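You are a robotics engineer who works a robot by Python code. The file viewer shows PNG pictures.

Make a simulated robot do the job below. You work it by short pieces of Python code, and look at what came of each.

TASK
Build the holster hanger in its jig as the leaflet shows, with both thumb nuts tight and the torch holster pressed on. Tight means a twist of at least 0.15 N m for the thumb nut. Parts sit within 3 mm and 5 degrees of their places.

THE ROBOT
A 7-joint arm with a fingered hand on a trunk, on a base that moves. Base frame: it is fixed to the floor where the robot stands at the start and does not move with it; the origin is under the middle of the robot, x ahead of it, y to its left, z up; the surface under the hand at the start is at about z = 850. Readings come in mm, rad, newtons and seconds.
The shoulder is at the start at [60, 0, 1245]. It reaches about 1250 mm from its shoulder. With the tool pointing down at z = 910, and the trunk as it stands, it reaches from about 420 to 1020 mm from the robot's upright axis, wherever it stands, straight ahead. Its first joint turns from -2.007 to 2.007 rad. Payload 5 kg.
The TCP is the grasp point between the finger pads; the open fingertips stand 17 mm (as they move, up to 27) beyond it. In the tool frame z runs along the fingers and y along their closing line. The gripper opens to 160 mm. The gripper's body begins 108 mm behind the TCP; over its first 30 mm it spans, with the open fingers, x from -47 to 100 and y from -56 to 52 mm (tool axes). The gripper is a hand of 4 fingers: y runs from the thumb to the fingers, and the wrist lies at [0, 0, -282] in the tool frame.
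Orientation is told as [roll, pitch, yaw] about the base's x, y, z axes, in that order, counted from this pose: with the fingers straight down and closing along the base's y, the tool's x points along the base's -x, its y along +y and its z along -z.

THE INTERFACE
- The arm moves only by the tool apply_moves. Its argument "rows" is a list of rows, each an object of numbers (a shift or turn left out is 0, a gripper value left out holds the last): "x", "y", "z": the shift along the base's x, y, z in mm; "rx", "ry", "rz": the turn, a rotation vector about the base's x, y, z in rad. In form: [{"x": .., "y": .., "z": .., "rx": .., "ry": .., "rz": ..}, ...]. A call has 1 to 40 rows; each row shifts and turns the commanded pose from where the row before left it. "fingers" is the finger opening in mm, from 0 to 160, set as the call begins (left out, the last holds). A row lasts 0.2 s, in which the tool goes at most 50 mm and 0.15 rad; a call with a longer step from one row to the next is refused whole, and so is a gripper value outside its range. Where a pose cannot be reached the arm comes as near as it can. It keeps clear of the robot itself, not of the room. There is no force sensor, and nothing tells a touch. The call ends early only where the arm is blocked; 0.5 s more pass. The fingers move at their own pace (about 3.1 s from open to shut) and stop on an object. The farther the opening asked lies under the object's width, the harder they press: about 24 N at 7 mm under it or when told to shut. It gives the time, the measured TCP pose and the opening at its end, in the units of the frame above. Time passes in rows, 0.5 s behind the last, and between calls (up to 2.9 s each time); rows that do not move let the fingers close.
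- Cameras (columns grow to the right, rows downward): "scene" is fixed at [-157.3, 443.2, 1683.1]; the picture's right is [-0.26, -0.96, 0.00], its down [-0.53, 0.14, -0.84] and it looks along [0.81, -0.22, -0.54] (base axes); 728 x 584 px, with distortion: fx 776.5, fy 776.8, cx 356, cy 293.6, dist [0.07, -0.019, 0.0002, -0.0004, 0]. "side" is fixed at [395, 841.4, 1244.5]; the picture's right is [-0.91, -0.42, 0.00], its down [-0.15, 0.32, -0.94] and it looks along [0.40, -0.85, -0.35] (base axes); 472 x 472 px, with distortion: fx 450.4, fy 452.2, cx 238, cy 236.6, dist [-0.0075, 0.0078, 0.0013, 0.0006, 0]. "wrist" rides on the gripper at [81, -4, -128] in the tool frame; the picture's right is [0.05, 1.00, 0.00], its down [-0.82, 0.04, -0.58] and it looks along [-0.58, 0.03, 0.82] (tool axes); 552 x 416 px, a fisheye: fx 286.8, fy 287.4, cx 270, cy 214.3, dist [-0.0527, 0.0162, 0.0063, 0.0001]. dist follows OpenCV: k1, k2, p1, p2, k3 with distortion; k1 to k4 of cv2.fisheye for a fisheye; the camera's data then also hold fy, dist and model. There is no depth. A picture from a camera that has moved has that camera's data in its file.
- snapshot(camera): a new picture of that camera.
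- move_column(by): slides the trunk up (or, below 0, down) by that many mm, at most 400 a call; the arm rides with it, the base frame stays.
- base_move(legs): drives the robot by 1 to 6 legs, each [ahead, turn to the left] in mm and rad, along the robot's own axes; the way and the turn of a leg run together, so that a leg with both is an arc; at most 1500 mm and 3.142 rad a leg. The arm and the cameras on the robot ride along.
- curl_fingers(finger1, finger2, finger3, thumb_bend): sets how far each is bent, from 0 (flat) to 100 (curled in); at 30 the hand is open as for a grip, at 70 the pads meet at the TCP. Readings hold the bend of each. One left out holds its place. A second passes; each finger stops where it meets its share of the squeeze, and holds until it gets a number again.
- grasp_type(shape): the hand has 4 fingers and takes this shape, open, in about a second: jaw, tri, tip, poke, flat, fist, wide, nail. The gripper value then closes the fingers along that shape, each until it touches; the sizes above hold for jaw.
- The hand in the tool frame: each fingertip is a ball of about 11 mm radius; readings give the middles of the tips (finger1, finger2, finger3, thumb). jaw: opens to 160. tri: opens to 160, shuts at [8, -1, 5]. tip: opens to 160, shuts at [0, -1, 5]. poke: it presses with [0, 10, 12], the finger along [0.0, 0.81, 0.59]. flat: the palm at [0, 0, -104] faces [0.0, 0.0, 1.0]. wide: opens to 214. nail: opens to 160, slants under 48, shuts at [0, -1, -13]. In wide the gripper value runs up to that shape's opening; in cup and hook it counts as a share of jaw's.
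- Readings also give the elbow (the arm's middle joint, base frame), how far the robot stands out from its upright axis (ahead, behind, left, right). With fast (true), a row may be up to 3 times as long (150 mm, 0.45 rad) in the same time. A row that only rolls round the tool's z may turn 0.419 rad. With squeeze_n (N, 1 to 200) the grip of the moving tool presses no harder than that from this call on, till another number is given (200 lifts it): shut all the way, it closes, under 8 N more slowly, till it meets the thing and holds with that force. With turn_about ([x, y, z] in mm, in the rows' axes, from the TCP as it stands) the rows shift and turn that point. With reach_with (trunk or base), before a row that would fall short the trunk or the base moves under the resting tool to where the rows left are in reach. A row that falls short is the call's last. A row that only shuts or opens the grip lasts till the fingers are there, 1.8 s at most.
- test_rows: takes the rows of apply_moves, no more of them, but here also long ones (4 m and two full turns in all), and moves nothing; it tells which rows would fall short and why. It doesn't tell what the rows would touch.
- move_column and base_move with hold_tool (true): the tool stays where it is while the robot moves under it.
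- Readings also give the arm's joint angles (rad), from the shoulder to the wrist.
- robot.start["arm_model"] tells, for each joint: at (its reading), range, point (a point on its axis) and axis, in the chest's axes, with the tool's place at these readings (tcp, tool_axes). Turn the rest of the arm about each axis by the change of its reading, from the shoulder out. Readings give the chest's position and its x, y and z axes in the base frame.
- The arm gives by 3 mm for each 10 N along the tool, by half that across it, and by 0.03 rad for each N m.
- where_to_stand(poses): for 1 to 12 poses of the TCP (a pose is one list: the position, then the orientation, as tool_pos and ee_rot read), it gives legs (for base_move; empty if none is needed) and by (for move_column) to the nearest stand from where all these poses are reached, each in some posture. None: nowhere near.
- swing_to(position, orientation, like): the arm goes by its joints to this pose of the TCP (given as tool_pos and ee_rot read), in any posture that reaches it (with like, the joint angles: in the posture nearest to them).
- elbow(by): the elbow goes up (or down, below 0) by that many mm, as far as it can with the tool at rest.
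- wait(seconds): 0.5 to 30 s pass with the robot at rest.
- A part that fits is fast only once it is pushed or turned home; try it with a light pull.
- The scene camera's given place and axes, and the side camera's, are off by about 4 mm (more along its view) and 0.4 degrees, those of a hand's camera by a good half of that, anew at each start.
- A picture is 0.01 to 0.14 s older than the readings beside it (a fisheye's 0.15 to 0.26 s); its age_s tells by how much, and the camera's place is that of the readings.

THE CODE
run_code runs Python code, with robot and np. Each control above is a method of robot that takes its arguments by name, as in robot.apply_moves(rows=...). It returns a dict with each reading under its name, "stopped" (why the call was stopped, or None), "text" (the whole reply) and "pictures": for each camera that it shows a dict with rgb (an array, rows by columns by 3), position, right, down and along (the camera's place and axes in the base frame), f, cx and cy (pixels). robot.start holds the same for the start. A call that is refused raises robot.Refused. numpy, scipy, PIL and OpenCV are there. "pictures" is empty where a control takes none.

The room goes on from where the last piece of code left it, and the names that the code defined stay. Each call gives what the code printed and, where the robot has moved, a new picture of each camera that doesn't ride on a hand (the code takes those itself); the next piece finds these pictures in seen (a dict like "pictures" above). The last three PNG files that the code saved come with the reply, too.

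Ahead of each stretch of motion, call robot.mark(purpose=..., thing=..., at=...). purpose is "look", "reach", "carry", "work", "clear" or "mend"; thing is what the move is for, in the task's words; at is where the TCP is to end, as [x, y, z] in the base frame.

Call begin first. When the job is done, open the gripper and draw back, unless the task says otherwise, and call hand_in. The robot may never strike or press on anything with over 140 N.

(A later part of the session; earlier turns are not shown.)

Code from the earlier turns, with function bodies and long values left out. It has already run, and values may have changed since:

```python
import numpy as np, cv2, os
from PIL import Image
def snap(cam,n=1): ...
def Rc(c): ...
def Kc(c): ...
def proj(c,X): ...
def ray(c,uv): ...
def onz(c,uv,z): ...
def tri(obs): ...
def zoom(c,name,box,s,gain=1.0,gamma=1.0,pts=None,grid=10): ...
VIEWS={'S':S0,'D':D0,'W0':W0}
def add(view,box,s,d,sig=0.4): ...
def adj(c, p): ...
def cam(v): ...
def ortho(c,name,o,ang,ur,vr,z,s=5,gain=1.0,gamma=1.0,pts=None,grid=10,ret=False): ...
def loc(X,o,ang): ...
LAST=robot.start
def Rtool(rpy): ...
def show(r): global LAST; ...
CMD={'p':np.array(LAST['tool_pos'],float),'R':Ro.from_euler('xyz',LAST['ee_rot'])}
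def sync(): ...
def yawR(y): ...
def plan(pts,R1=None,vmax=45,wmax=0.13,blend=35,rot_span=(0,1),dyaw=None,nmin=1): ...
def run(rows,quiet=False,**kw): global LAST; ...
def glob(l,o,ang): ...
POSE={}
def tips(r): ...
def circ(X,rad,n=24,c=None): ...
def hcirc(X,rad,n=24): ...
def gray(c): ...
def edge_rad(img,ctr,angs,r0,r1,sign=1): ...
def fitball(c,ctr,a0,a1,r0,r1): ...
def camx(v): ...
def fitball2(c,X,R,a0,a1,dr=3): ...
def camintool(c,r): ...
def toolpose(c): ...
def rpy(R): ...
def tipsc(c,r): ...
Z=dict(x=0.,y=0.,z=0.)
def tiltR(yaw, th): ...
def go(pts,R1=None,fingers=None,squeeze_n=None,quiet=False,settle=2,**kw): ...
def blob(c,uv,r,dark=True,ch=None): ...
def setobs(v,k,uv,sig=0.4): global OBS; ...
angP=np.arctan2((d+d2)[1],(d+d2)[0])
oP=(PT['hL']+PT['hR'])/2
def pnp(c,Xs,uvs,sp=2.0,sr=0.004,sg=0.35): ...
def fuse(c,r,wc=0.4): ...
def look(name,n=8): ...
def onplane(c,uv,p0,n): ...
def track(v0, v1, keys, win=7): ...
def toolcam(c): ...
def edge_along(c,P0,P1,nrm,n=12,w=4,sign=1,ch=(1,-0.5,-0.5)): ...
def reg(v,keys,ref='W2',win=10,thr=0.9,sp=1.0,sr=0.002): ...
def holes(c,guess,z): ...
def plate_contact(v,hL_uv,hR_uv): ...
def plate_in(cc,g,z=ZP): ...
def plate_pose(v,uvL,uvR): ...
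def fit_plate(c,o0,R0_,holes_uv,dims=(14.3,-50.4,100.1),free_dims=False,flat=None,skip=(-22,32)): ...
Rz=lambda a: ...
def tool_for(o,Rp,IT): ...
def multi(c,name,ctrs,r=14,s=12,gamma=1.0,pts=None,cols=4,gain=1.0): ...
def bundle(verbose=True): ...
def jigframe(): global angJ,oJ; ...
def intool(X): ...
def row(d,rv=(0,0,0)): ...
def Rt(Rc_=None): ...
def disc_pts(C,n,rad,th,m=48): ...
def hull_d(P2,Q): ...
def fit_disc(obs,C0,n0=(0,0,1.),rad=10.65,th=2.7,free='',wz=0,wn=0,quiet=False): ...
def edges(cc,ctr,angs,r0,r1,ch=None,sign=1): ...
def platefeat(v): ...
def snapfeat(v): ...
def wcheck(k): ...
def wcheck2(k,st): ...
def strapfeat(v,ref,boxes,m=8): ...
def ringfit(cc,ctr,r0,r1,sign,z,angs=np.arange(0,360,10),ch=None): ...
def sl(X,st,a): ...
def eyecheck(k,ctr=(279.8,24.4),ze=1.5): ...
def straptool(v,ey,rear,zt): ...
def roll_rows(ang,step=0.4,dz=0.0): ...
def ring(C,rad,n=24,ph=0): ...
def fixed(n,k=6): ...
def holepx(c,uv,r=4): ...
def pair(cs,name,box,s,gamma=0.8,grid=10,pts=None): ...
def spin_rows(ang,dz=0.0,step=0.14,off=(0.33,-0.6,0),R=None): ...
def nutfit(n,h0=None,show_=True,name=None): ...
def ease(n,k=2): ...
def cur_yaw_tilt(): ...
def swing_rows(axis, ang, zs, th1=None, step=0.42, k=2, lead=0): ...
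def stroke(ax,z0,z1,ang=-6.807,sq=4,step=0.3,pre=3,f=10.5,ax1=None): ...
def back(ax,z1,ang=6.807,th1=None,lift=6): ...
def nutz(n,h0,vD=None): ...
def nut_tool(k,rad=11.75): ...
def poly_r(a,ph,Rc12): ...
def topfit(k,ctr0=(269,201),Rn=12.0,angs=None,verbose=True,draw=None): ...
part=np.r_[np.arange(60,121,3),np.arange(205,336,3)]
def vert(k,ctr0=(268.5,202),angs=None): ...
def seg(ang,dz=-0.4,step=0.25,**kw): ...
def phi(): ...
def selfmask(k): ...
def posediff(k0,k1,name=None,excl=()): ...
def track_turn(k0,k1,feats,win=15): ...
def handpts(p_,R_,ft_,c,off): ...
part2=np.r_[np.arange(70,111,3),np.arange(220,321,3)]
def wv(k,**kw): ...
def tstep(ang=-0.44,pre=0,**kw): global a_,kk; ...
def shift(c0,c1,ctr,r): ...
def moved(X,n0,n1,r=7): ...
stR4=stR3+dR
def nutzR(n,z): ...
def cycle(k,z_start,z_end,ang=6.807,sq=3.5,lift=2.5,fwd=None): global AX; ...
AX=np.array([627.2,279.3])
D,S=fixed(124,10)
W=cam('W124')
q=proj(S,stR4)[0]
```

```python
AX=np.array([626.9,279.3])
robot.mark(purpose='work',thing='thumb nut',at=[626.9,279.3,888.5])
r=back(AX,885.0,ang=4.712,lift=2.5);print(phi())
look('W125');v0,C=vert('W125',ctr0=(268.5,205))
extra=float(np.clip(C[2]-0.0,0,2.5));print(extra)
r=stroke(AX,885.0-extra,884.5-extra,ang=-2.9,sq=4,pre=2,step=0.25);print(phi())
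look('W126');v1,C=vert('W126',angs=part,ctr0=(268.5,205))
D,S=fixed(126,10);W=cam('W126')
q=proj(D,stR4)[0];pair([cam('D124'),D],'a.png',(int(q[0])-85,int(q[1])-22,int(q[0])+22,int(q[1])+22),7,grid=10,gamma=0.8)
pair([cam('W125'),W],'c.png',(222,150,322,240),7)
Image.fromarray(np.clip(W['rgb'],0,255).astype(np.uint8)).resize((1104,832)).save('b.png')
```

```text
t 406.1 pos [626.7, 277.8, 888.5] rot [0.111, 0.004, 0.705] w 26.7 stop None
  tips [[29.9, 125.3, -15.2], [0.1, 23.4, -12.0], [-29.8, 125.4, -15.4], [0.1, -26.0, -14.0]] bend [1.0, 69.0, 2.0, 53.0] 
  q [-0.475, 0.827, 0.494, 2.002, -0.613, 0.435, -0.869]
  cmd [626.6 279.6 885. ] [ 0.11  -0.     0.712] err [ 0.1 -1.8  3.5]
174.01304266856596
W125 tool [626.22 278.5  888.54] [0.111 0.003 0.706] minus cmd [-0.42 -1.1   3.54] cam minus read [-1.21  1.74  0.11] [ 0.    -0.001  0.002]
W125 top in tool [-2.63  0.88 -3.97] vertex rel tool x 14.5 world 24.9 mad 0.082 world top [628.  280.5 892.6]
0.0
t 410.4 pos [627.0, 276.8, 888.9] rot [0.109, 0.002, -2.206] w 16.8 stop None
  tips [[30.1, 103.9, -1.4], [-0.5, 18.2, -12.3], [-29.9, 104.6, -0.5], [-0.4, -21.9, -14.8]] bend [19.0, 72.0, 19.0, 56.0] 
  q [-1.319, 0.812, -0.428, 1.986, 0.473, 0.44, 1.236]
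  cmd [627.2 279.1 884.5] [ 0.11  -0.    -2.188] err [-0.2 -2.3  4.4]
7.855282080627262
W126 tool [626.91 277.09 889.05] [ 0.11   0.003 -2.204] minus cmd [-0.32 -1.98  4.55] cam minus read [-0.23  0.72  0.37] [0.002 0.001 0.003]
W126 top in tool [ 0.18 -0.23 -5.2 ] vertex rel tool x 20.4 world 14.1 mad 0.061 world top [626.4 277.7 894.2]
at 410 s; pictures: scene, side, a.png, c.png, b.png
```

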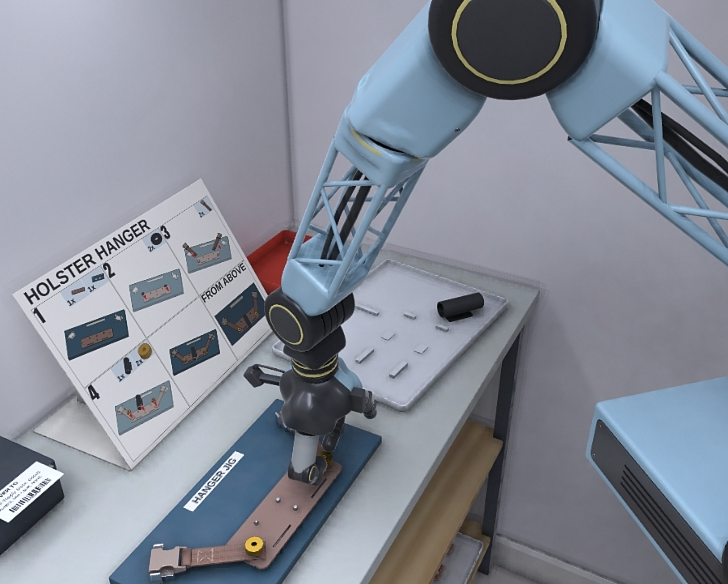

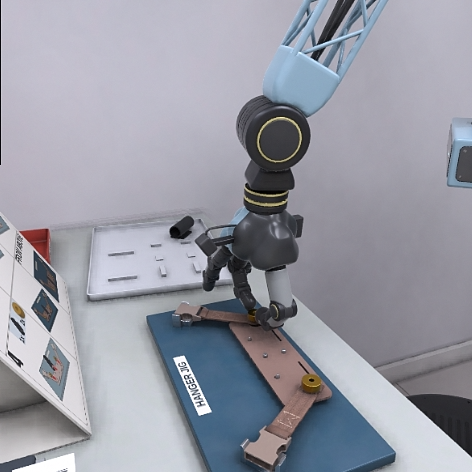

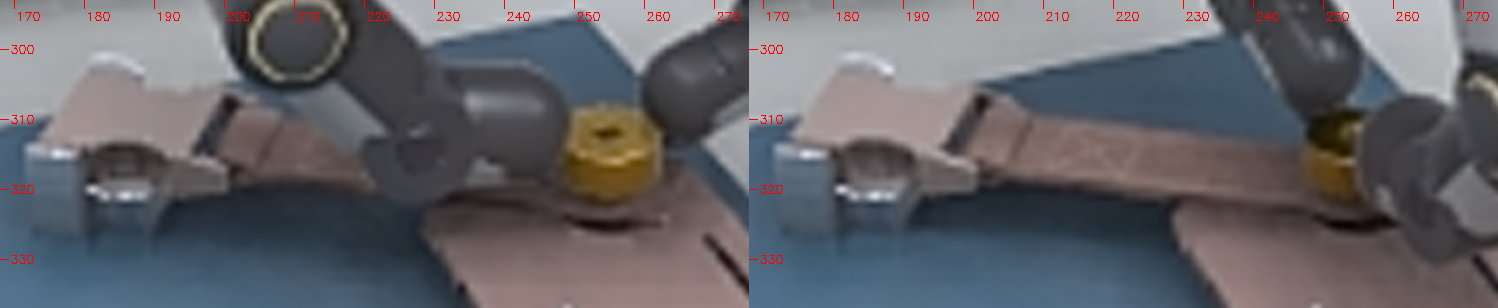

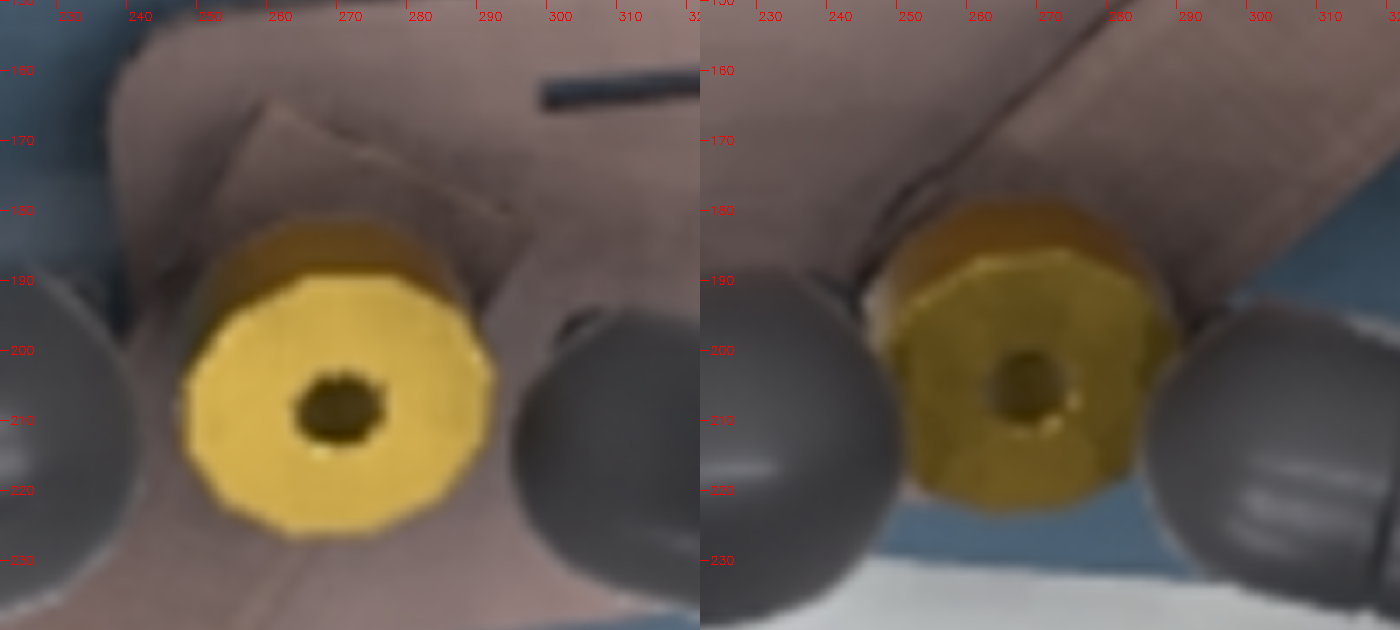

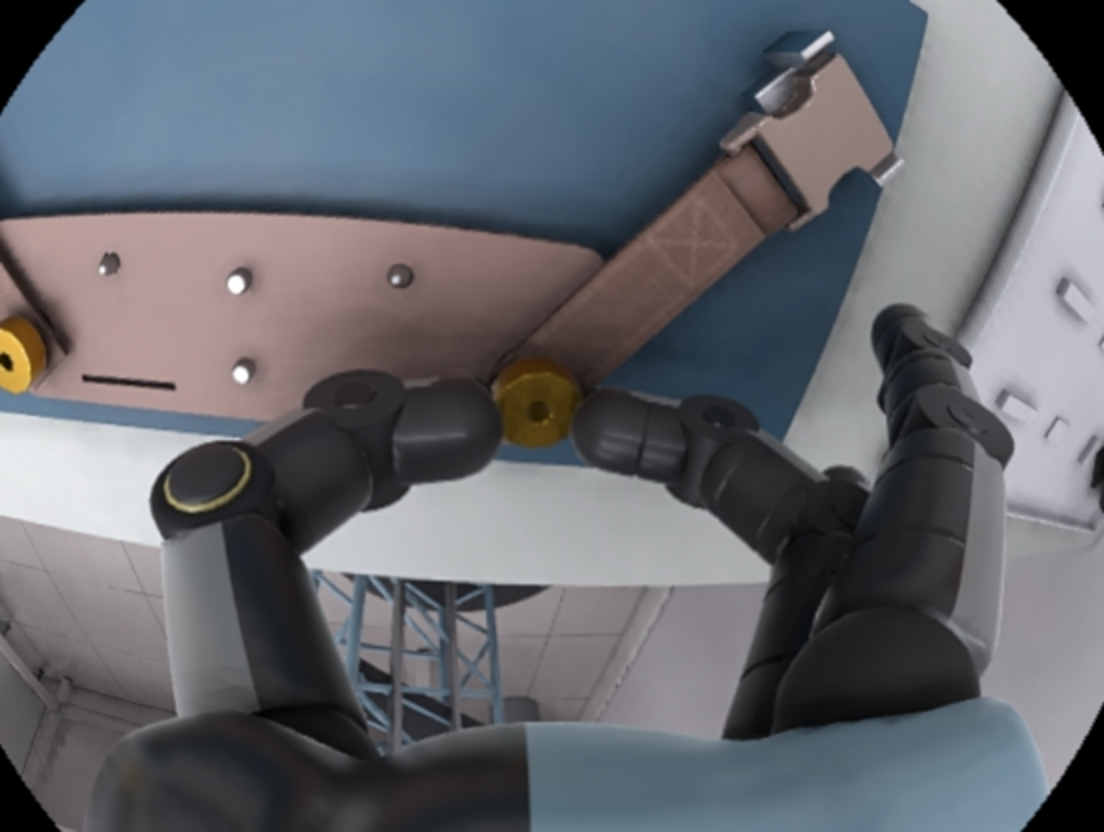

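```python
kk=126;a_=wv('W126')
d_,e_=tstep(pre=5,fingers=5,squeeze_n=24)
while kk<130 and LAST['grip_width']>12 and phi()>285 or kk==127 and phi()>285:
    d_,e_=tstep()
    if d_<3 and kk>128: break
pair([cam('W%d'%i) for i in range(126,kk+1)],'c.png',(238,170,300,235),5)
D,S=fixed(kk,10)
q=proj(D,stR4)[0];pair([cam('D124'),D],'a.png',(int(q[0])-85,int(q[1])-22,int(q[0])+22,int(q[1])+22),7,grid=10,gamma=0.8)
```

```text
W126 top in tool [ 0.11 -0.16 -5.07] vertex rel tool x 19.9 world 13.7 mad 0.038 world top [626.4 277.6 894.1]
t 413.4 pos [626.1, 277.0, 889.1] rot [0.11, 0.001, -2.648] w 13.9 stop None
  tips [[29.7, 94.9, 3.1], [-0.9, 18.0, -10.9], [-29.9, 96.1, 4.2], [-0.5, -20.6, -13.2]] bend [27.0, 71.0, 26.0, 56.0] 
  q [-1.395, 0.857, -0.536, 1.951, 0.602, 0.55, 1.573]
  cmd [627.1 279.  884.5] [ 0.11   0.    -2.628] err [-1.  -2.   4.6]
W127 tool [625.73 277.17 889.13] [ 0.11   0.002 -2.647] minus cmd [-1.37 -1.79  4.63] cam minus read [-0.93  0.42  0.08] [0.    0.002 0.001]
W127 top in tool [-1.34 -0.23 -2.13] vertex rel tool x 17.4 world 15.7 mad 0.029 world top [624.3 276.9 891.2]
phi 343 nut turned -2.1 yaw lag -0.0195
t 415.3 pos [625.9, 276.8, 889.0] rot [0.107, 0.006, -3.078] w 13.6 stop None
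  tips [[29.7, 94.9, 3.1], [-0.9, 18.0, -10.9], [-29.9, 96.1, 4.2], [-0.5, -20.6, -13.2]] bend [27.0, 72.0, 26.0, 56.0] 
  q [-1.445, 0.899, -0.627, 1.927, 0.723, 0.648, 1.895]
  cmd [626.9 278.9 884.5] [ 0.11   0.    -3.068] err [-1.  -2.1  4.5]
W128 tool [625.14 277.01 889.07] [ 0.109  0.005 -3.076] minus cmd [-1.79 -1.89  4.57] cam minus read [-1.89  0.53  0.17] [ 0.003 -0.002  0.003]
W128 top in tool [-2.79 -0.29 -0.08] vertex rel tool x 17.8 world 21.5 mad 0.065 world top [622.3 277.1 889.1]
phi 317 nut turned 24.2 yaw lag -0.0084
t 417.2 pos [626.1, 277.3, 889.1] rot [0.111, 0.003, 2.759] w 13.5 stop None
  tips [[29.7, 94.9, 3.1], [-0.9, 18.0, -10.9], [-29.9, 96.1, 4.2], [-0.5, -20.6, -13.2]] bend [27.0, 71.0, 26.0, 56.0] 
  q [-1.48, 0.946, -0.709, 1.906, 0.845, 0.747, 2.231]
  cmd [626.8 278.9 884.5] [0.11  0.    2.775] err [-0.7 -1.6  4.6]
W129 tool [626.23 277.51 889.57] [0.111 0.002 2.761] minus cmd [-0.53 -1.42  5.07] cam minus read [0.33 0.52 1.16] [-0.001 -0.002  0.003]
W129 top in tool [-2.08 -0.21 -1.14] vertex rel tool x 18.1 world 26.3 mad 0.117 world top [624.4 278.6 890.7]
phi 292 nut turned 25.3 yaw lag -0.0143
t 419.1 pos [625.9, 277.5, 889.0] rot [0.108, 0.003, 2.322] w 13.5 stop None
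  tips [[29.7, 94.9, 3.1], [-0.9, 18.0, -10.9], [-29.9, 96.1, 4.2], [-0.5, -20.6, -13.2]] bend [27.0, 71.0, 26.0, 56.0] 
  q [-1.494, 0.972, -0.761, 1.906, 0.948, 0.812, 2.573]
  cmd [626.6 279.  884.5] [0.11  0.    2.335] err [-0.7 -1.5  4.5]
W130 tool [625.93 278.21 889.37] [0.108 0.002 2.323] minus cmd [-0.69 -0.81  4.87] cam minus read [0.07 1.79 0.93] [-0.    -0.002  0.002]
W130 top in tool [-2.27 -0.17 -0.84] vertex rel tool x 17.8 world 1.0 mad 0.097 world top [624.6 280.  890.2]
phi 267 nut turned 25.4 yaw lag -0.0118
at 419 s; pictures: scene, side, c.png, a.png
```

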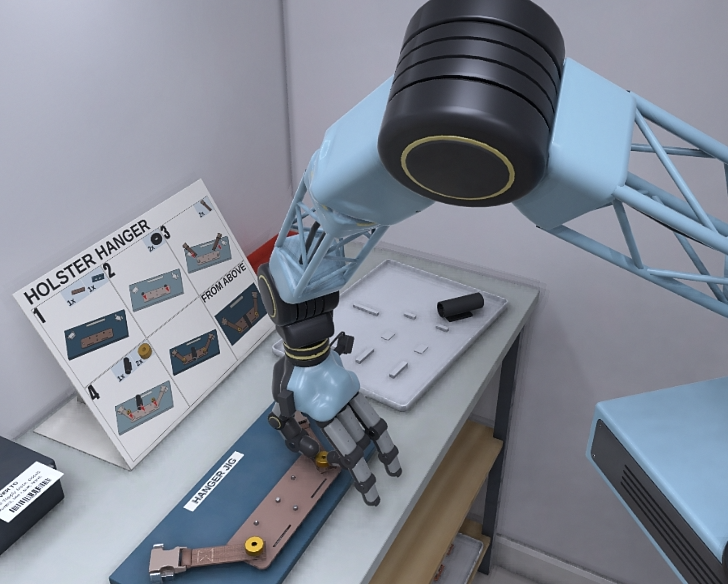

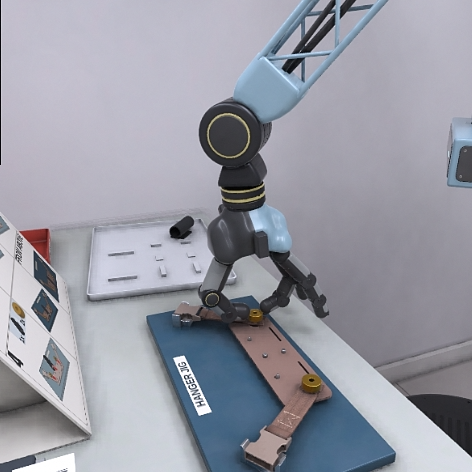

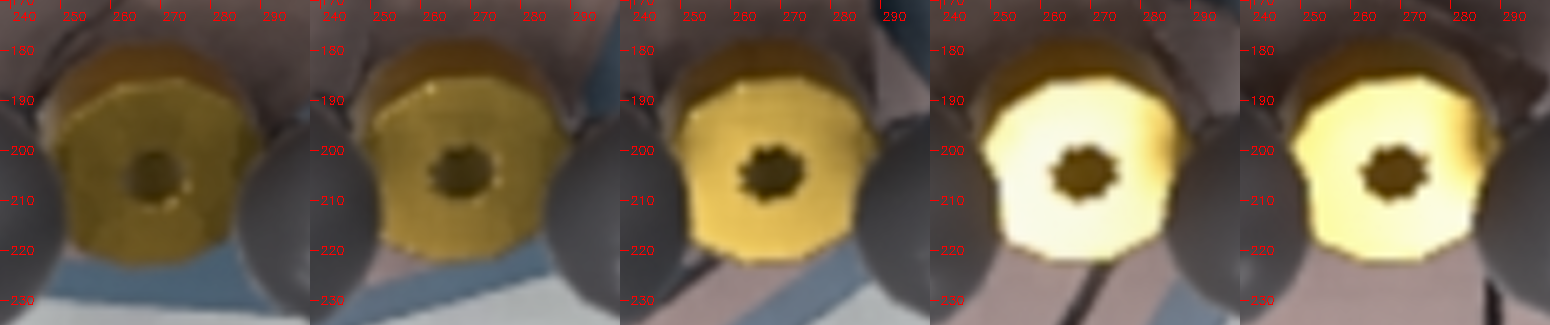

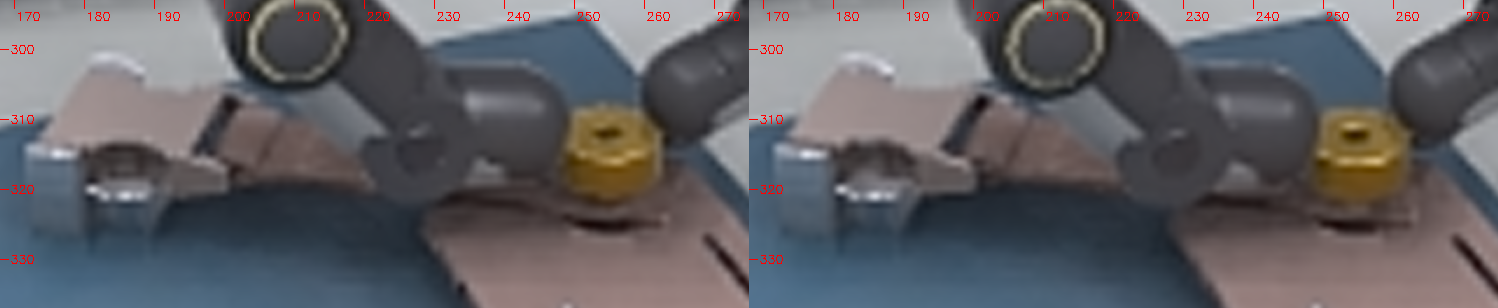

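```python
robot.mark(purpose='work',thing='thumb nut',at=[626.9,279.3,885])
r=run([dict(Z)]*3,fingers=31);look('W131');vert('W131',ctr0=(268,205))
z0=CMD['p'][2];AX=np.array([626.9,279.5])
r=run(swing_rows(AX,1.78,lambda f,g:z0-3.7*g,th1=0.06,step=0.3,k=1)+[dict(Z)]*4,fast=True)
look('W132');vert('W132',ctr0=(268,208));print(phi())
pair([cam('W109'),cam('W132')],'c.png',(200,140,330,250),5)
```

```text
t 421.0 pos [625.9, 275.9, 887.7] rot [0.112, 0.003, 2.322] w 31.8 stop None
  tips [[29.6, 124.1, -14.6], [-0.4, 27.6, -11.1], [-29.8, 124.1, -15.0], [-0.4, -28.5, -13.8]] bend [2.0, 67.0, 1.0, 52.0] 
  q [-1.489, 0.974, -0.757, 1.906, 0.948, 0.808, 2.567]
  cmd [626.6 279.  884.5] [0.11  0.    2.335] err [-0.7 -3.1  3.2]
W131 tool [625.56 276.37 887.39] [0.111 0.001 2.325] minus cmd [-1.05 -2.66  2.89] cam minus read [-0.84  1.16 -0.78] [-0.002 -0.004  0.005]
W131 top in tool [-3.16 -0.43 -3.9 ] vertex rel tool x 19.6 world 2.8 mad 0.083 world top [624.  279.3 891.2]
t 423.3 pos [628.2, 278.0, 883.7] rot [0.068, -0.001, -2.18] w 31.8 stop None
  tips [[30.4, 125.3, -14.7], [-0.4, 27.6, -11.1], [-29.8, 124.1, -15.0], [-0.2, -27.7, -13.8]] bend [1.0, 67.0, 1.0, 52.0] 
  q [-1.265, 0.812, -0.386, 1.983, 0.513, 0.44, 1.15]
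  cmd [627.2 279.3 880.8] [ 0.06   0.    -2.168] err [ 1.  -1.3  2.9]
W132 tool [627.81 278.09 883.55] [ 0.066 -0.    -2.179] minus cmd [ 0.58 -1.19  2.75] cam minus read [-0.99  0.22 -0.36] [-0.003  0.001  0.002]
W132 top in tool [ -0.35  -0.36 -10.26] vertex rel tool x 9.3 world 4.4 mad 0.073 world top [626.8 278.4 893.8]
9.001197670888956
at 423 s; pictures: scene, side, c.png
```

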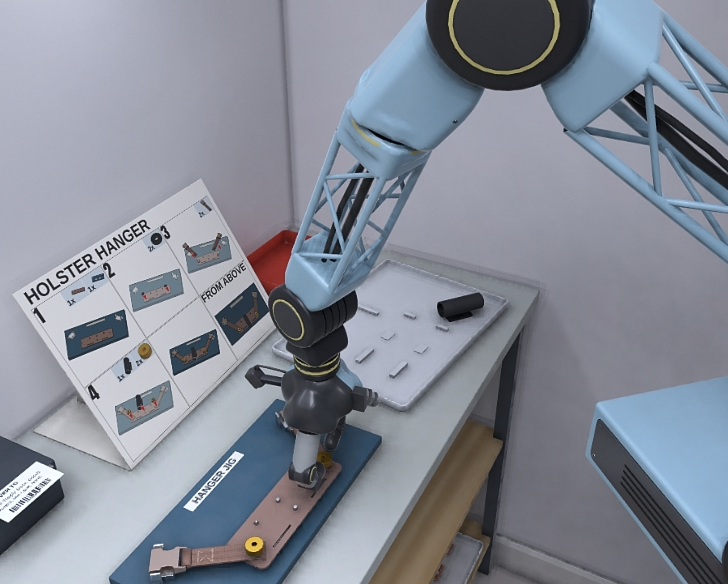

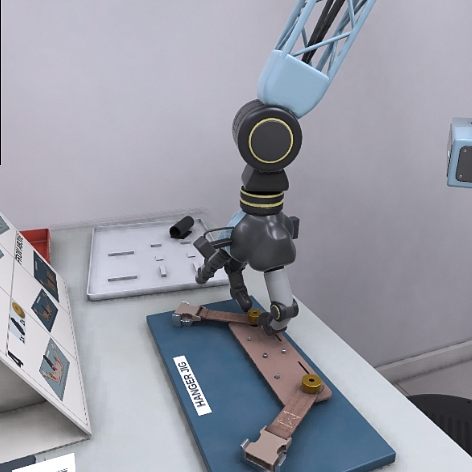

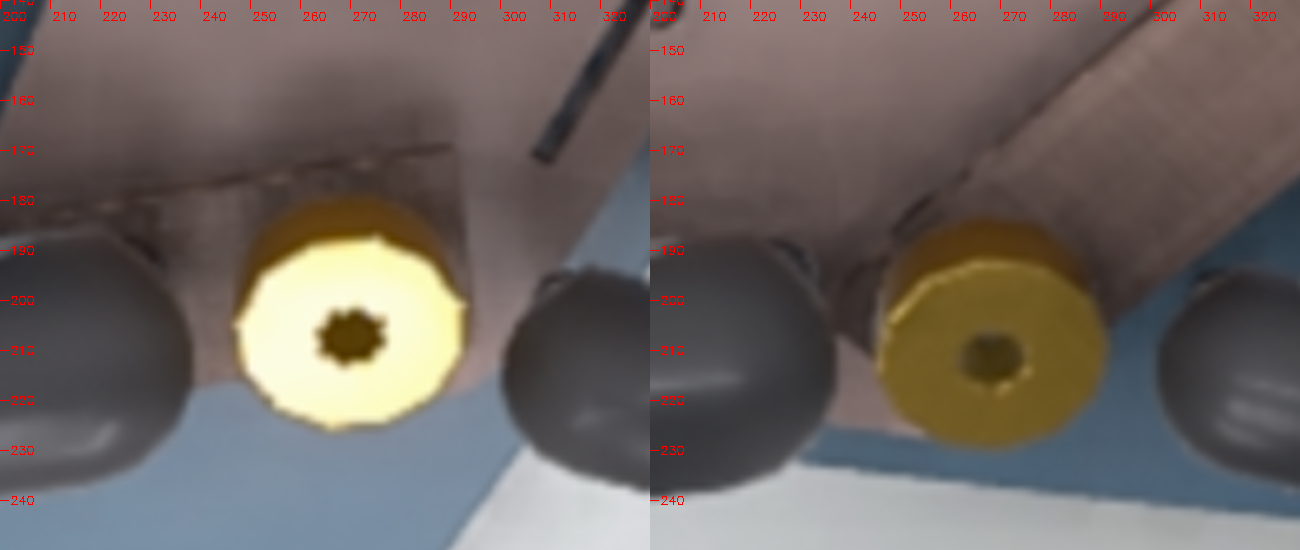

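```python
kk=132;a_=4.4
def wv(k,**kw):
    v,C=vert(k,angs=part2,ctr0=(268.5,207));p_,R_=toolpose(VIEWS[k]);return (v+np.degrees(rpy(R_)[2]))%30
d_,e_=tstep(pre=6,fingers=5,squeeze_n=24)
while LAST['grip_width']>12 and (phi()>285 or phi()<20):
    d_,e_=tstep()
    if d_<15: break
pair([cam('W%d'%i) for i in range(132,kk+1)],'c.png',(238,170,300,235),5)
D,S=fixed(kk,10)
q=proj(D,stR4)[0];pair([cam('D130'),D],'a.png',(int(q[0])-85,int(q[1])-22,int(q[0])+22,int(q[1])+22),7,grid=10,gamma=0.8)
```

```text
t 427.1 pos [628.4, 277.8, 884.6] rot [0.067, 0.001, -2.609] w 14.4 stop None
  tips [[30.0, 95.7, 5.0], [0.5, 17.2, -11.4], [-29.9, 94.3, 3.4], [0.3, -22.6, -14.1]] bend [27.0, 72.0, 27.0, 56.0] 
  q [-1.34, 0.845, -0.487, 1.965, 0.641, 0.513, 1.477]
  cmd [627.1 279.2 880.8] [ 0.06   0.    -2.608] err [ 1.3 -1.4  3.8]
W133 tool [627.52 277.8  884.28] [ 0.067  0.001 -2.609] minus cmd [ 0.42 -1.36  3.48] cam minus read [-2.19 -0.01 -0.79] [-0.001 -0.001  0.001]
W133 top in tool [-1.42 -1.51 -8.06] vertex rel tool x 10.1 world 10.6 mad 0.049 world top [625.3 278.8 892.2]
phi 344 nut turned 23.8 yaw lag -0.0006
t 429.0 pos [628.0, 278.1, 884.8] rot [0.066, 0.002, -3.046] w 14.2 stop None
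  tips [[30.0, 95.7, 5.0], [0.5, 17.2, -11.4], [-29.9, 94.3, 3.4], [0.3, -22.6, -14.1]] bend [27.0, 72.0, 27.0, 56.0] 
  q [-1.407, 0.885, -0.588, 1.948, 0.766, 0.599, 1.808]
  cmd [626.9 279.1 880.8] [ 0.06   0.    -3.048] err [ 1.1 -1.   4. ]
W134 tool [627.3  278.09 884.5 ] [ 0.066  0.002 -3.045] minus cmd [ 0.37 -1.01  3.7 ] cam minus read [-1.74 -0.03 -0.75] [-0.    -0.001  0.002]
W134 top in tool [-2.8  -1.52 -6.22] vertex rel tool x 13.9 world 19.5 mad 0.039 world top [624.3 279.7 890.6]
phi 319 nut turned 21.2 yaw lag 0.0031
t 430.9 pos [626.8, 278.5, 885.2] rot [0.068, 0.0, 2.798] w 14.1 stop None
  tips [[30.0, 95.7, 5.0], [0.5, 17.2, -11.4], [-29.9, 94.3, 3.4], [0.3, -22.6, -14.1]] bend [27.0, 72.0, 27.0, 56.0] 
  q [-1.459, 0.925, -0.679, 1.937, 0.885, 0.684, 2.149]
  cmd [626.8 279.1 880.8] [0.06  0.    2.795] err [ 0.  -0.6  4.4]
W135 tool [626.3  278.14 885.14] [0.068 0.    2.799] minus cmd [-0.47 -0.99  4.34] cam minus read [-1.26 -0.91 -0.14] [-0.001  0.     0.002]
W135 top in tool [-1.58 -1.24 -7.94] vertex rel tool x 14.8 world 25.2 mad 0.091 world top [625.4 280.3 893. ]
phi 293 nut turned 24.3 yaw lag 0.0041
t 432.8 pos [626.3, 278.7, 885.5] rot [0.068, 0.002, 2.36] w 14.1 stop None
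  tips [[30.0, 95.7, 5.0], [0.5, 17.2, -11.4], [-29.9, 94.3, 3.4], [0.3, -22.6, -14.1]] bend [27.0, 72.0, 27.0, 56.0] 
  q [-1.491, 0.956, -0.74, 1.936, 0.976, 0.747, 2.508]
  cmd [626.6 279.2 880.8] [0.06  0.    2.355] err [-0.3 -0.5  4.7]
W136 tool [626.05 278.35 885.52] [0.068 0.002 2.36 ] minus cmd [-0.57 -0.87  4.72] cam minus read [-0.63 -0.88  0.05] [-0.    -0.001  0.001]
W136 top in tool [-1.86 -1.22 -6.92] vertex rel tool x 23.5 world 8.7 mad 0.126 world top [625.9 280.9 892.3]
phi 268 nut turned 16.4 yaw lag 0.0052
at 433 s; pictures: scene, side, c.png, a.png
```

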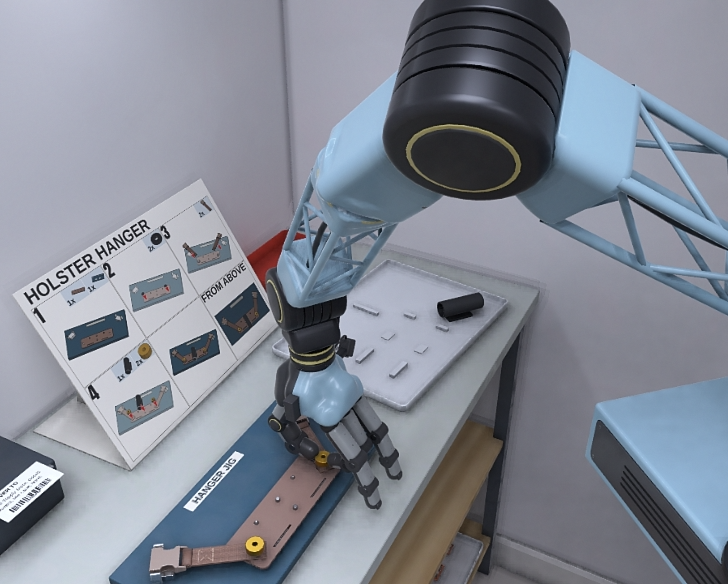

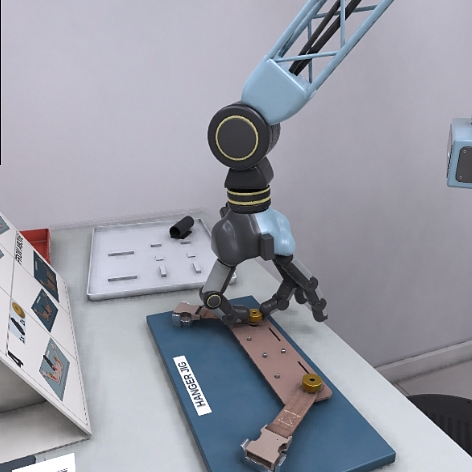

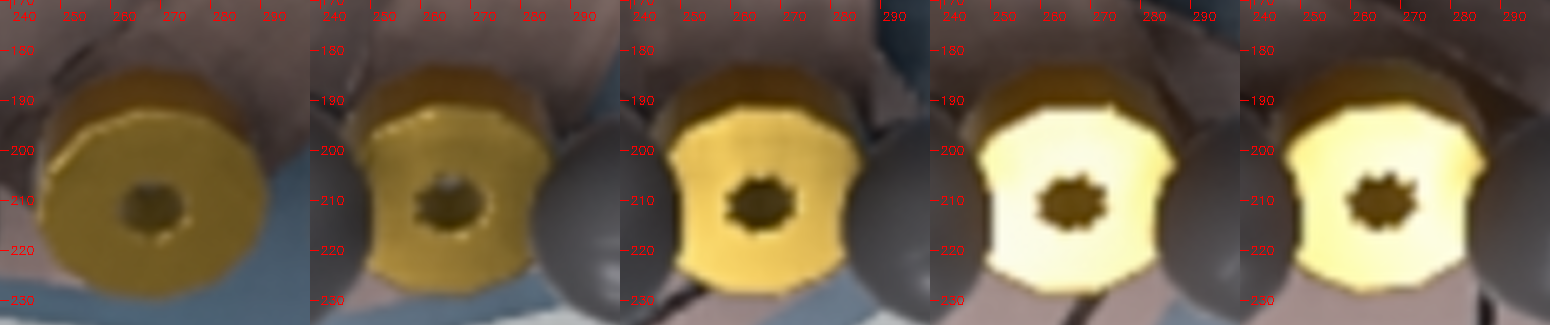

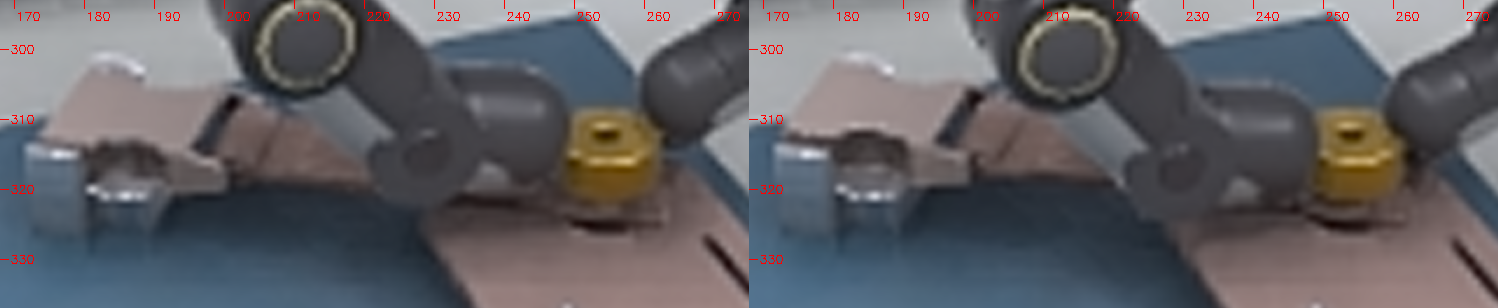

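```python
r=run([dict(Z)]*4,fingers=31);kk=137;look('W137');vert('W137',ctr0=(268,210))
for k in ('W136','W137'): print(k,POSE[k]['ee_rot'],POSE[k]['joint angles'])
D,S=fixed(137,10)
q=proj(D,stR4)[0];pair([cam('D115'),cam('D136'),D],'a.png',(int(q[0])-85,int(q[1])-22,int(q[0])-35,int(q[1])+22),10,grid=10,gamma=0.9)
Image.fromarray(np.clip(cam('W136')['rgb'],0,255).astype(np.uint8)).resize((1104,832)).save('b.png')
Image.fromarray(np.clip(cam('W137')['rgb'],0,255).astype(np.uint8)).resize((1104,832)).save('c.png')
```

```text
t 434.8 pos [626.9, 278.1, 885.0] rot [0.068, 0.0, 2.35] w 32.3 stop None
  tips [[29.6, 123.8, -15.0], [-0.3, 26.9, -12.4], [-29.7, 124.9, -14.7], [-0.1, -28.6, -13.5]] bend [2.0, 67.0, 1.0, 52.0] 
  q [-1.489, 0.956, -0.74, 1.939, 0.981, 0.744, 2.512]
  cmd [626.6 279.2 880.8] [0.06  0.    2.355] err [ 0.3 -1.1  4.2]
W137 tool [626.91 277.87 884.72] [0.066 0.    2.352] minus cmd [ 0.29 -1.35  3.92] cam minus read [ 0.03 -0.57 -0.69] [-0.003  0.     0.003]
W137 top in tool [-2.98 -1.5  -6.72] vertex rel tool x 22.3 world 7.1 mad 0.081 world top [626.2 281.4 891.3]
W136 [0.068, 0.002, 2.36] [-1.491, 0.956, -0.74, 1.936, 0.976, 0.747, 2.508]
W137 [0.068, 0.0, 2.35] [-1.489, 0.956, -0.74, 1.939, 0.981, 0.744, 2.512]
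at 435 s; pictures: scene, side, a.png, b.png, c.png
```

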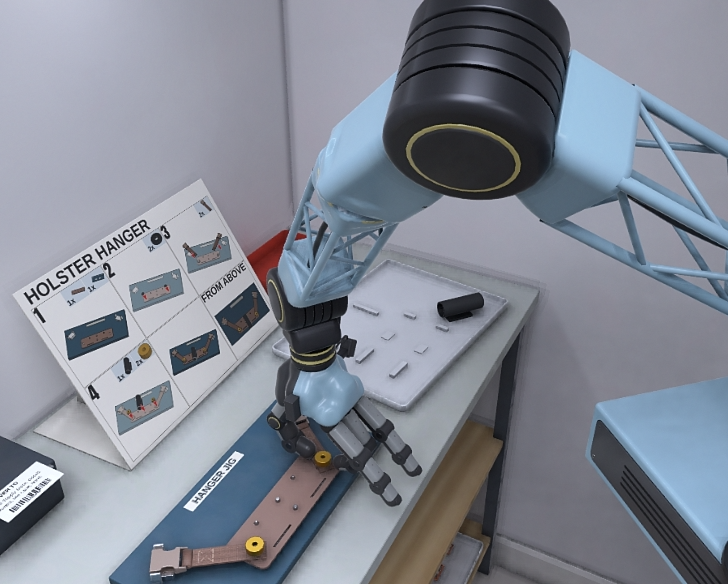

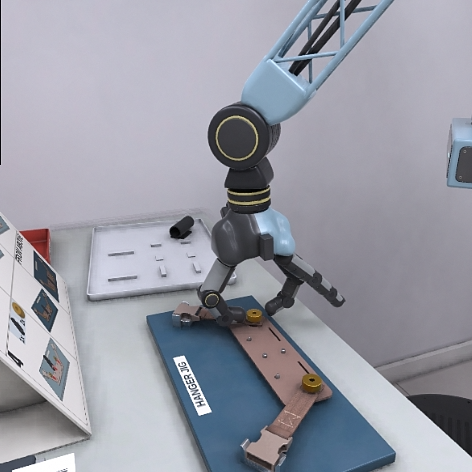

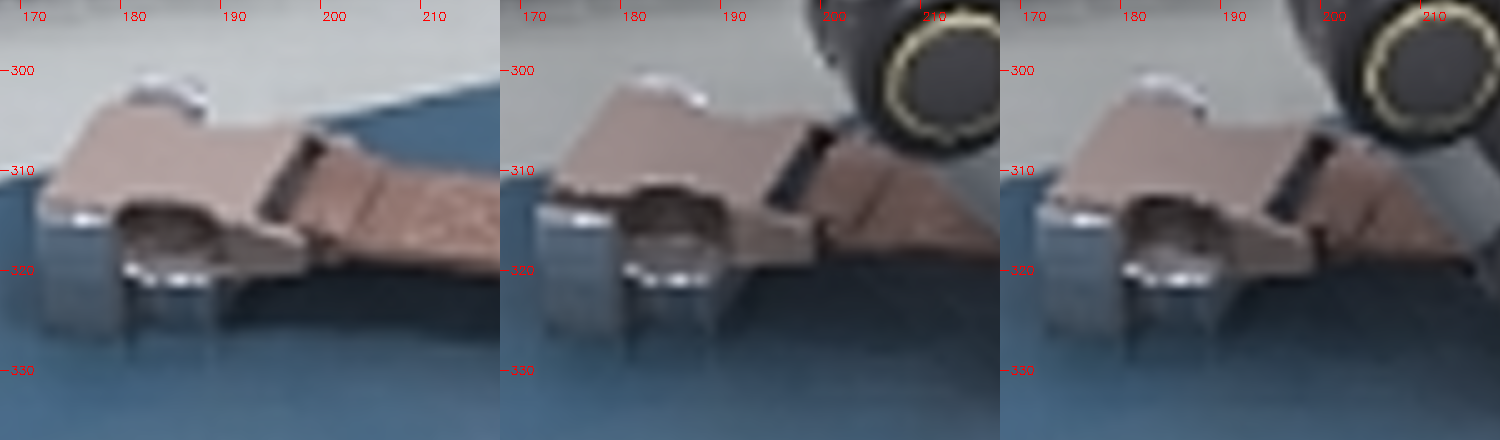

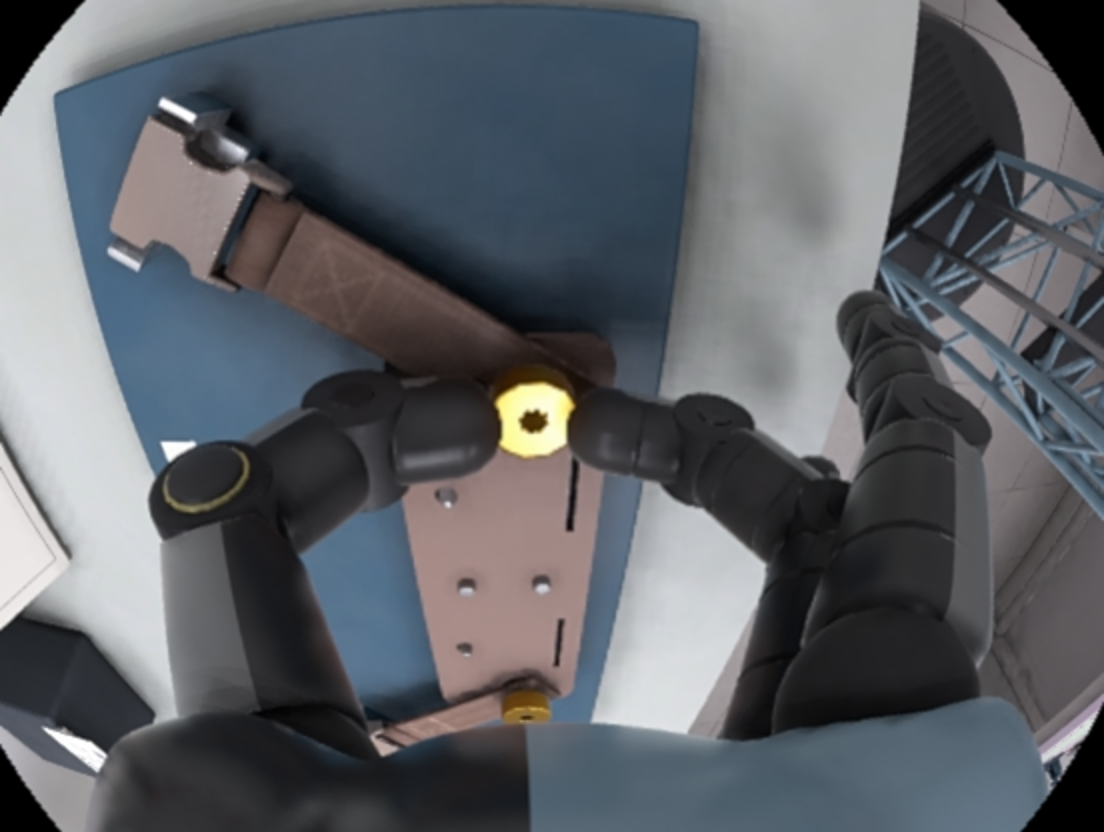

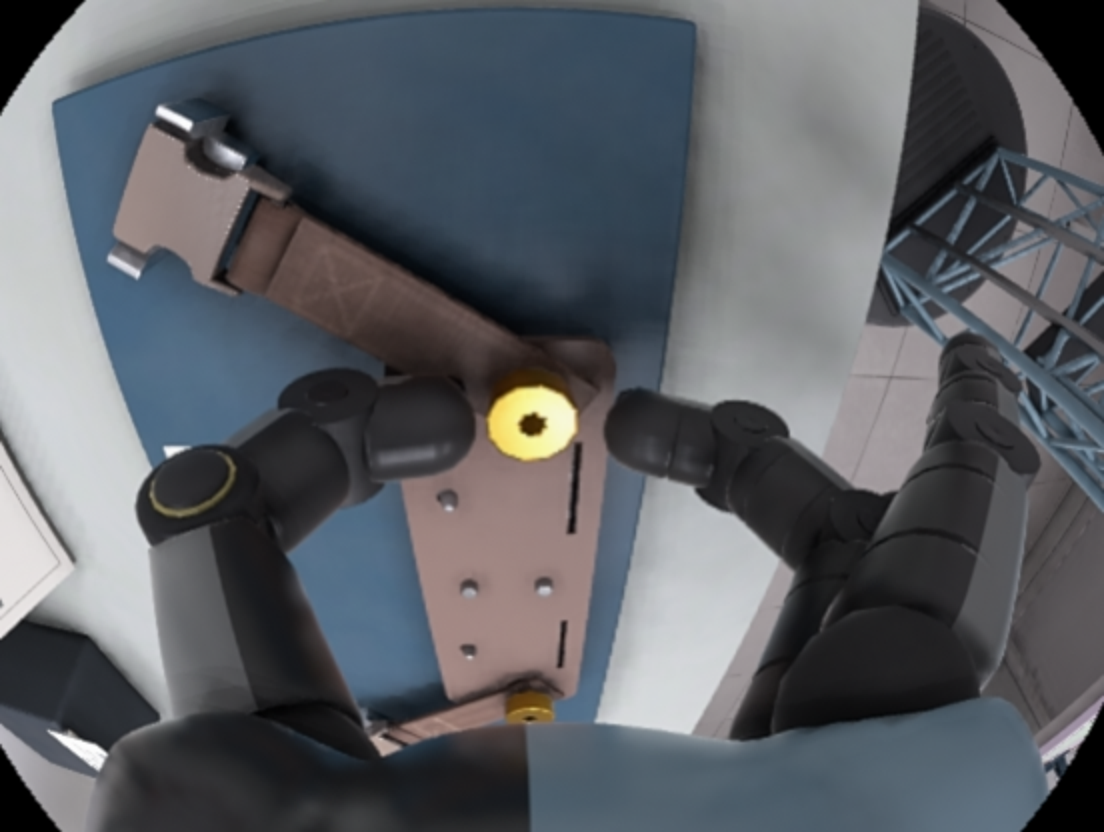

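```python
feats=[(29,49,866),(347,11,866),(84,222,866),(82,52,888),(57,126,888),(33,282,860),(27,281,860),(498,78,100),(443,127,300),(487,92,200),(40,319,900),(25,365,900),(528,100,400),(535,215,500)]
track_turn('W136','W137',feats,win=15)
feats=[(29,49,866),(347,11,866),(82,52,888),(57,126,888),(33,282,860),(498,78,100),(443,127,300),(40,319,900),(25,365,900)]
track_turn('W130','W131',feats,win=15)
```

```text
shift [ 0.61 -0.42 -0.7 ] turn [ 0.0016 -0.0024 -0.01  ] sd [0.0008 0.0012 0.0007] res [0.16 0.16 2.41 0.34 0.23 0.08 0.1  0.06 0.83 0.25 0.62 0.41 0.26 0.29]
shift [ 1.02 -0.92 -3.35] turn [0.     0.0038 0.0032] sd [0.0036 0.0041 0.0028] res [0.65 3.81 0.25 0.42 0.58 0.3  0.14 1.25 0.22]
at 435 s; pictures: none, as the robot has not moved
```

```python
S=cam('S115')
zoom(S,'a.png',(85,335,200,445),9,gamma=0.8)
zoom(S,'b.png',(160,270,280,385),9,gamma=0.8)
Hc=glob([165,-170,885],oP,angP)
cand=[]
for k in VIEWS:
    if k[0]=='W' and k[1:].isdigit():
        c=cam(k);q_=proj(c,Hc)[0];d=np.linalg.norm(Hc-c['position'])
        if 30<q_[0]<520 and 10<q_[1]<330 and d<330 and (Hc-c['position'])@c['along']>0: cand.append((k,q_,d))
print([(k,q_.round(0).tolist(),round(d)) for k,q_,d in cand])
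```

```text
[('W2', [117.0, 325.0], 320), ('W4', [118.0, 316.0], 325), ('W7', [104.0, 322.0], 326), ('W31', [118.0, 189.0], 189), ('W32', [89.0, 227.0], 159), ('W33', [84.0, 228.0], 158), ('W34', [116.0, 194.0], 182), ('W44', [116.0, 106.0], 165), ('W45', [74.0, 139.0], 131), ('W46', [72.0, 139.0], 130), ('W49', [255.0, 324.0], 285), ('W52', [256.0, 319.0], 286), ('W53', [256.0, 319.0], 286)]
at 435 s; pictures: a.png, b.png
```

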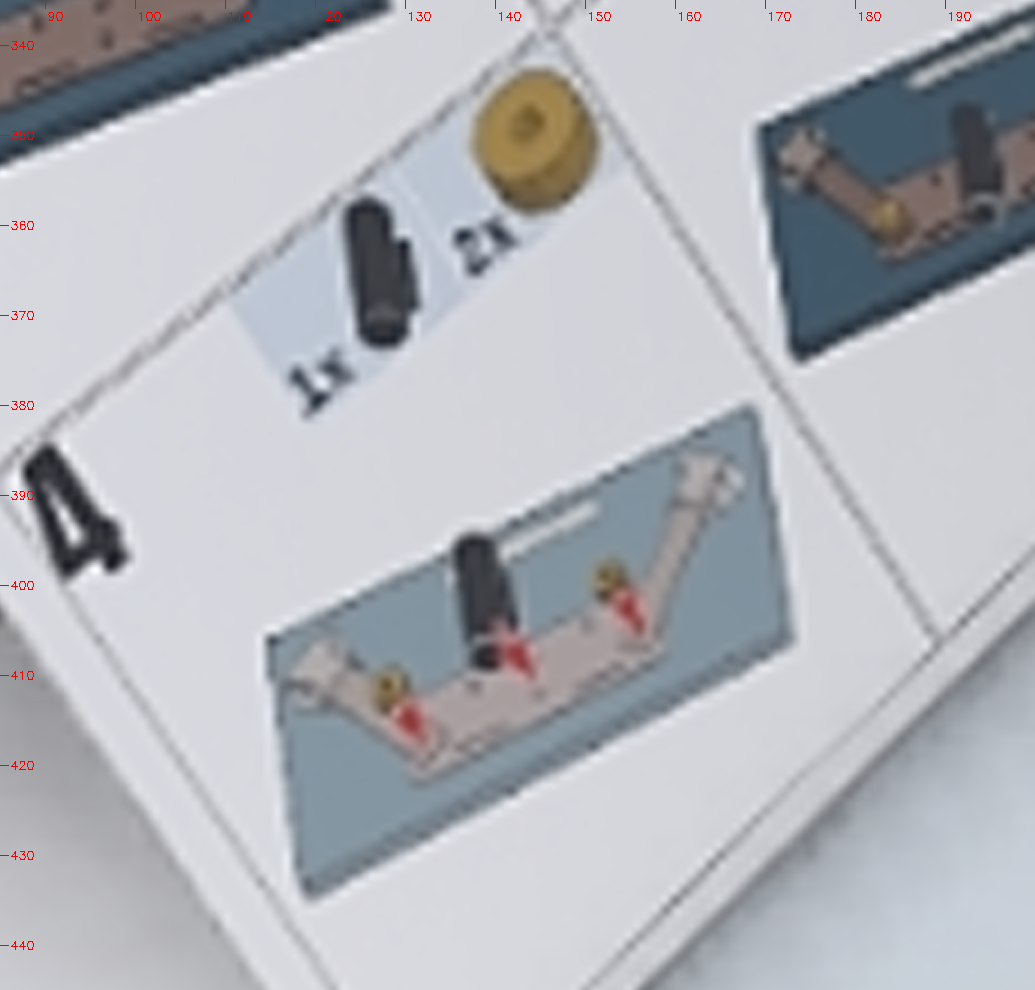

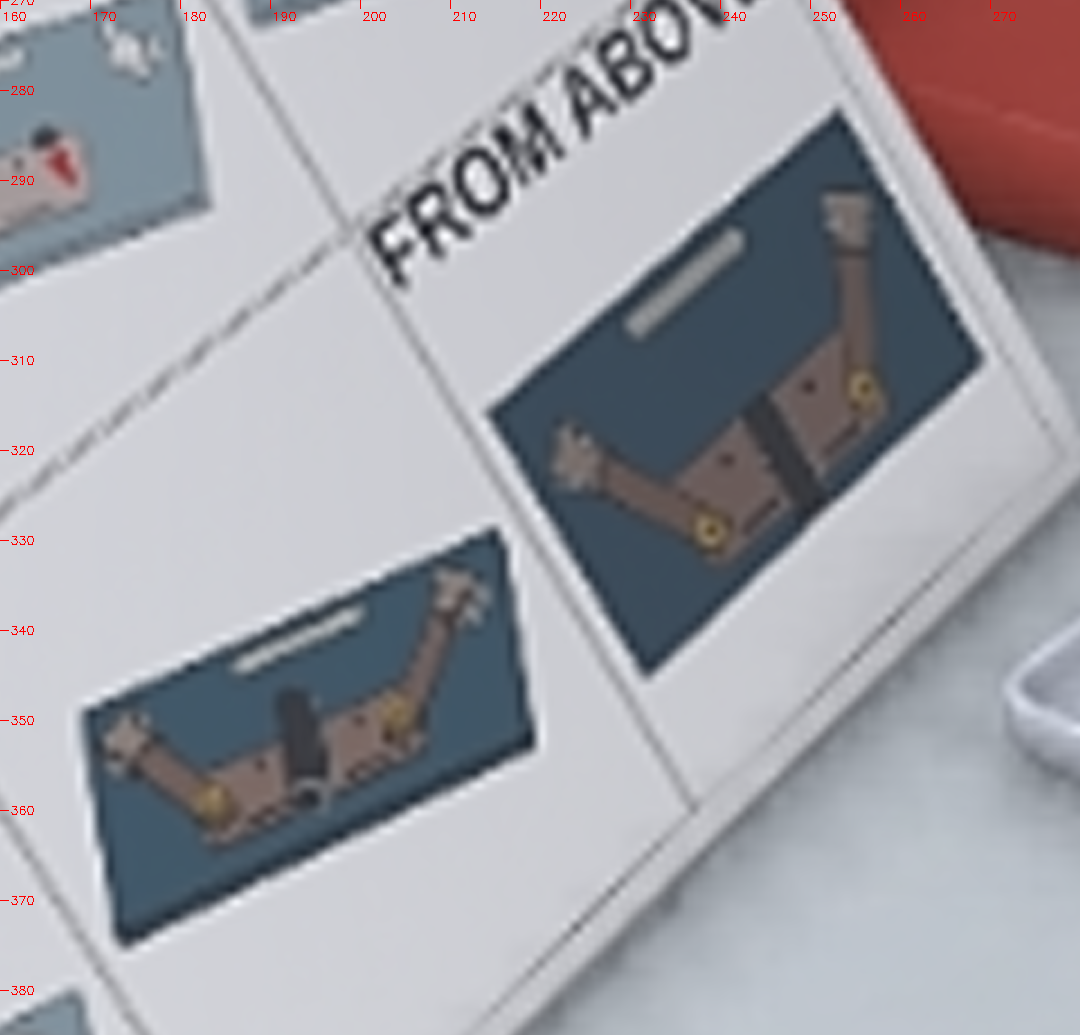

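```python
def crop(k,X,r,s,gamma=0.55,name=None,pts=None):
    c=cam(k);q_=proj(c,X)[0];u,v=int(q_[0]),int(q_[1]);zoom(c,'_t.png',(u-r,v-r,u+r,v+r),s,gamma=gamma,pts=None if pts is None else proj(c,pts));im=np.array(Image.open('_t.png'));os.remove('_t.png');cv2.putText(im,k,(im.shape[1]-90,im.shape[0]-10),0,0.7,(255,255,0),2);return im
Image.fromarray(np.hstack([crop('W31',Hc,85,4.5),crop('W32',Hc,85,4.5)])).save('a.png')
Image.fromarray(np.hstack([crop('W44',Hc,105,3.6),crop('W45',Hc,105,3.6)])).save('b.png')
Image.fromarray(np.hstack([crop('S115',Hc,30,9),crop('D115',Hc,20,13.5),crop('W53',Hc,45,6)])).save('c.png')
```

```text
at 435 s; pictures: a.png, b.png, c.png
```

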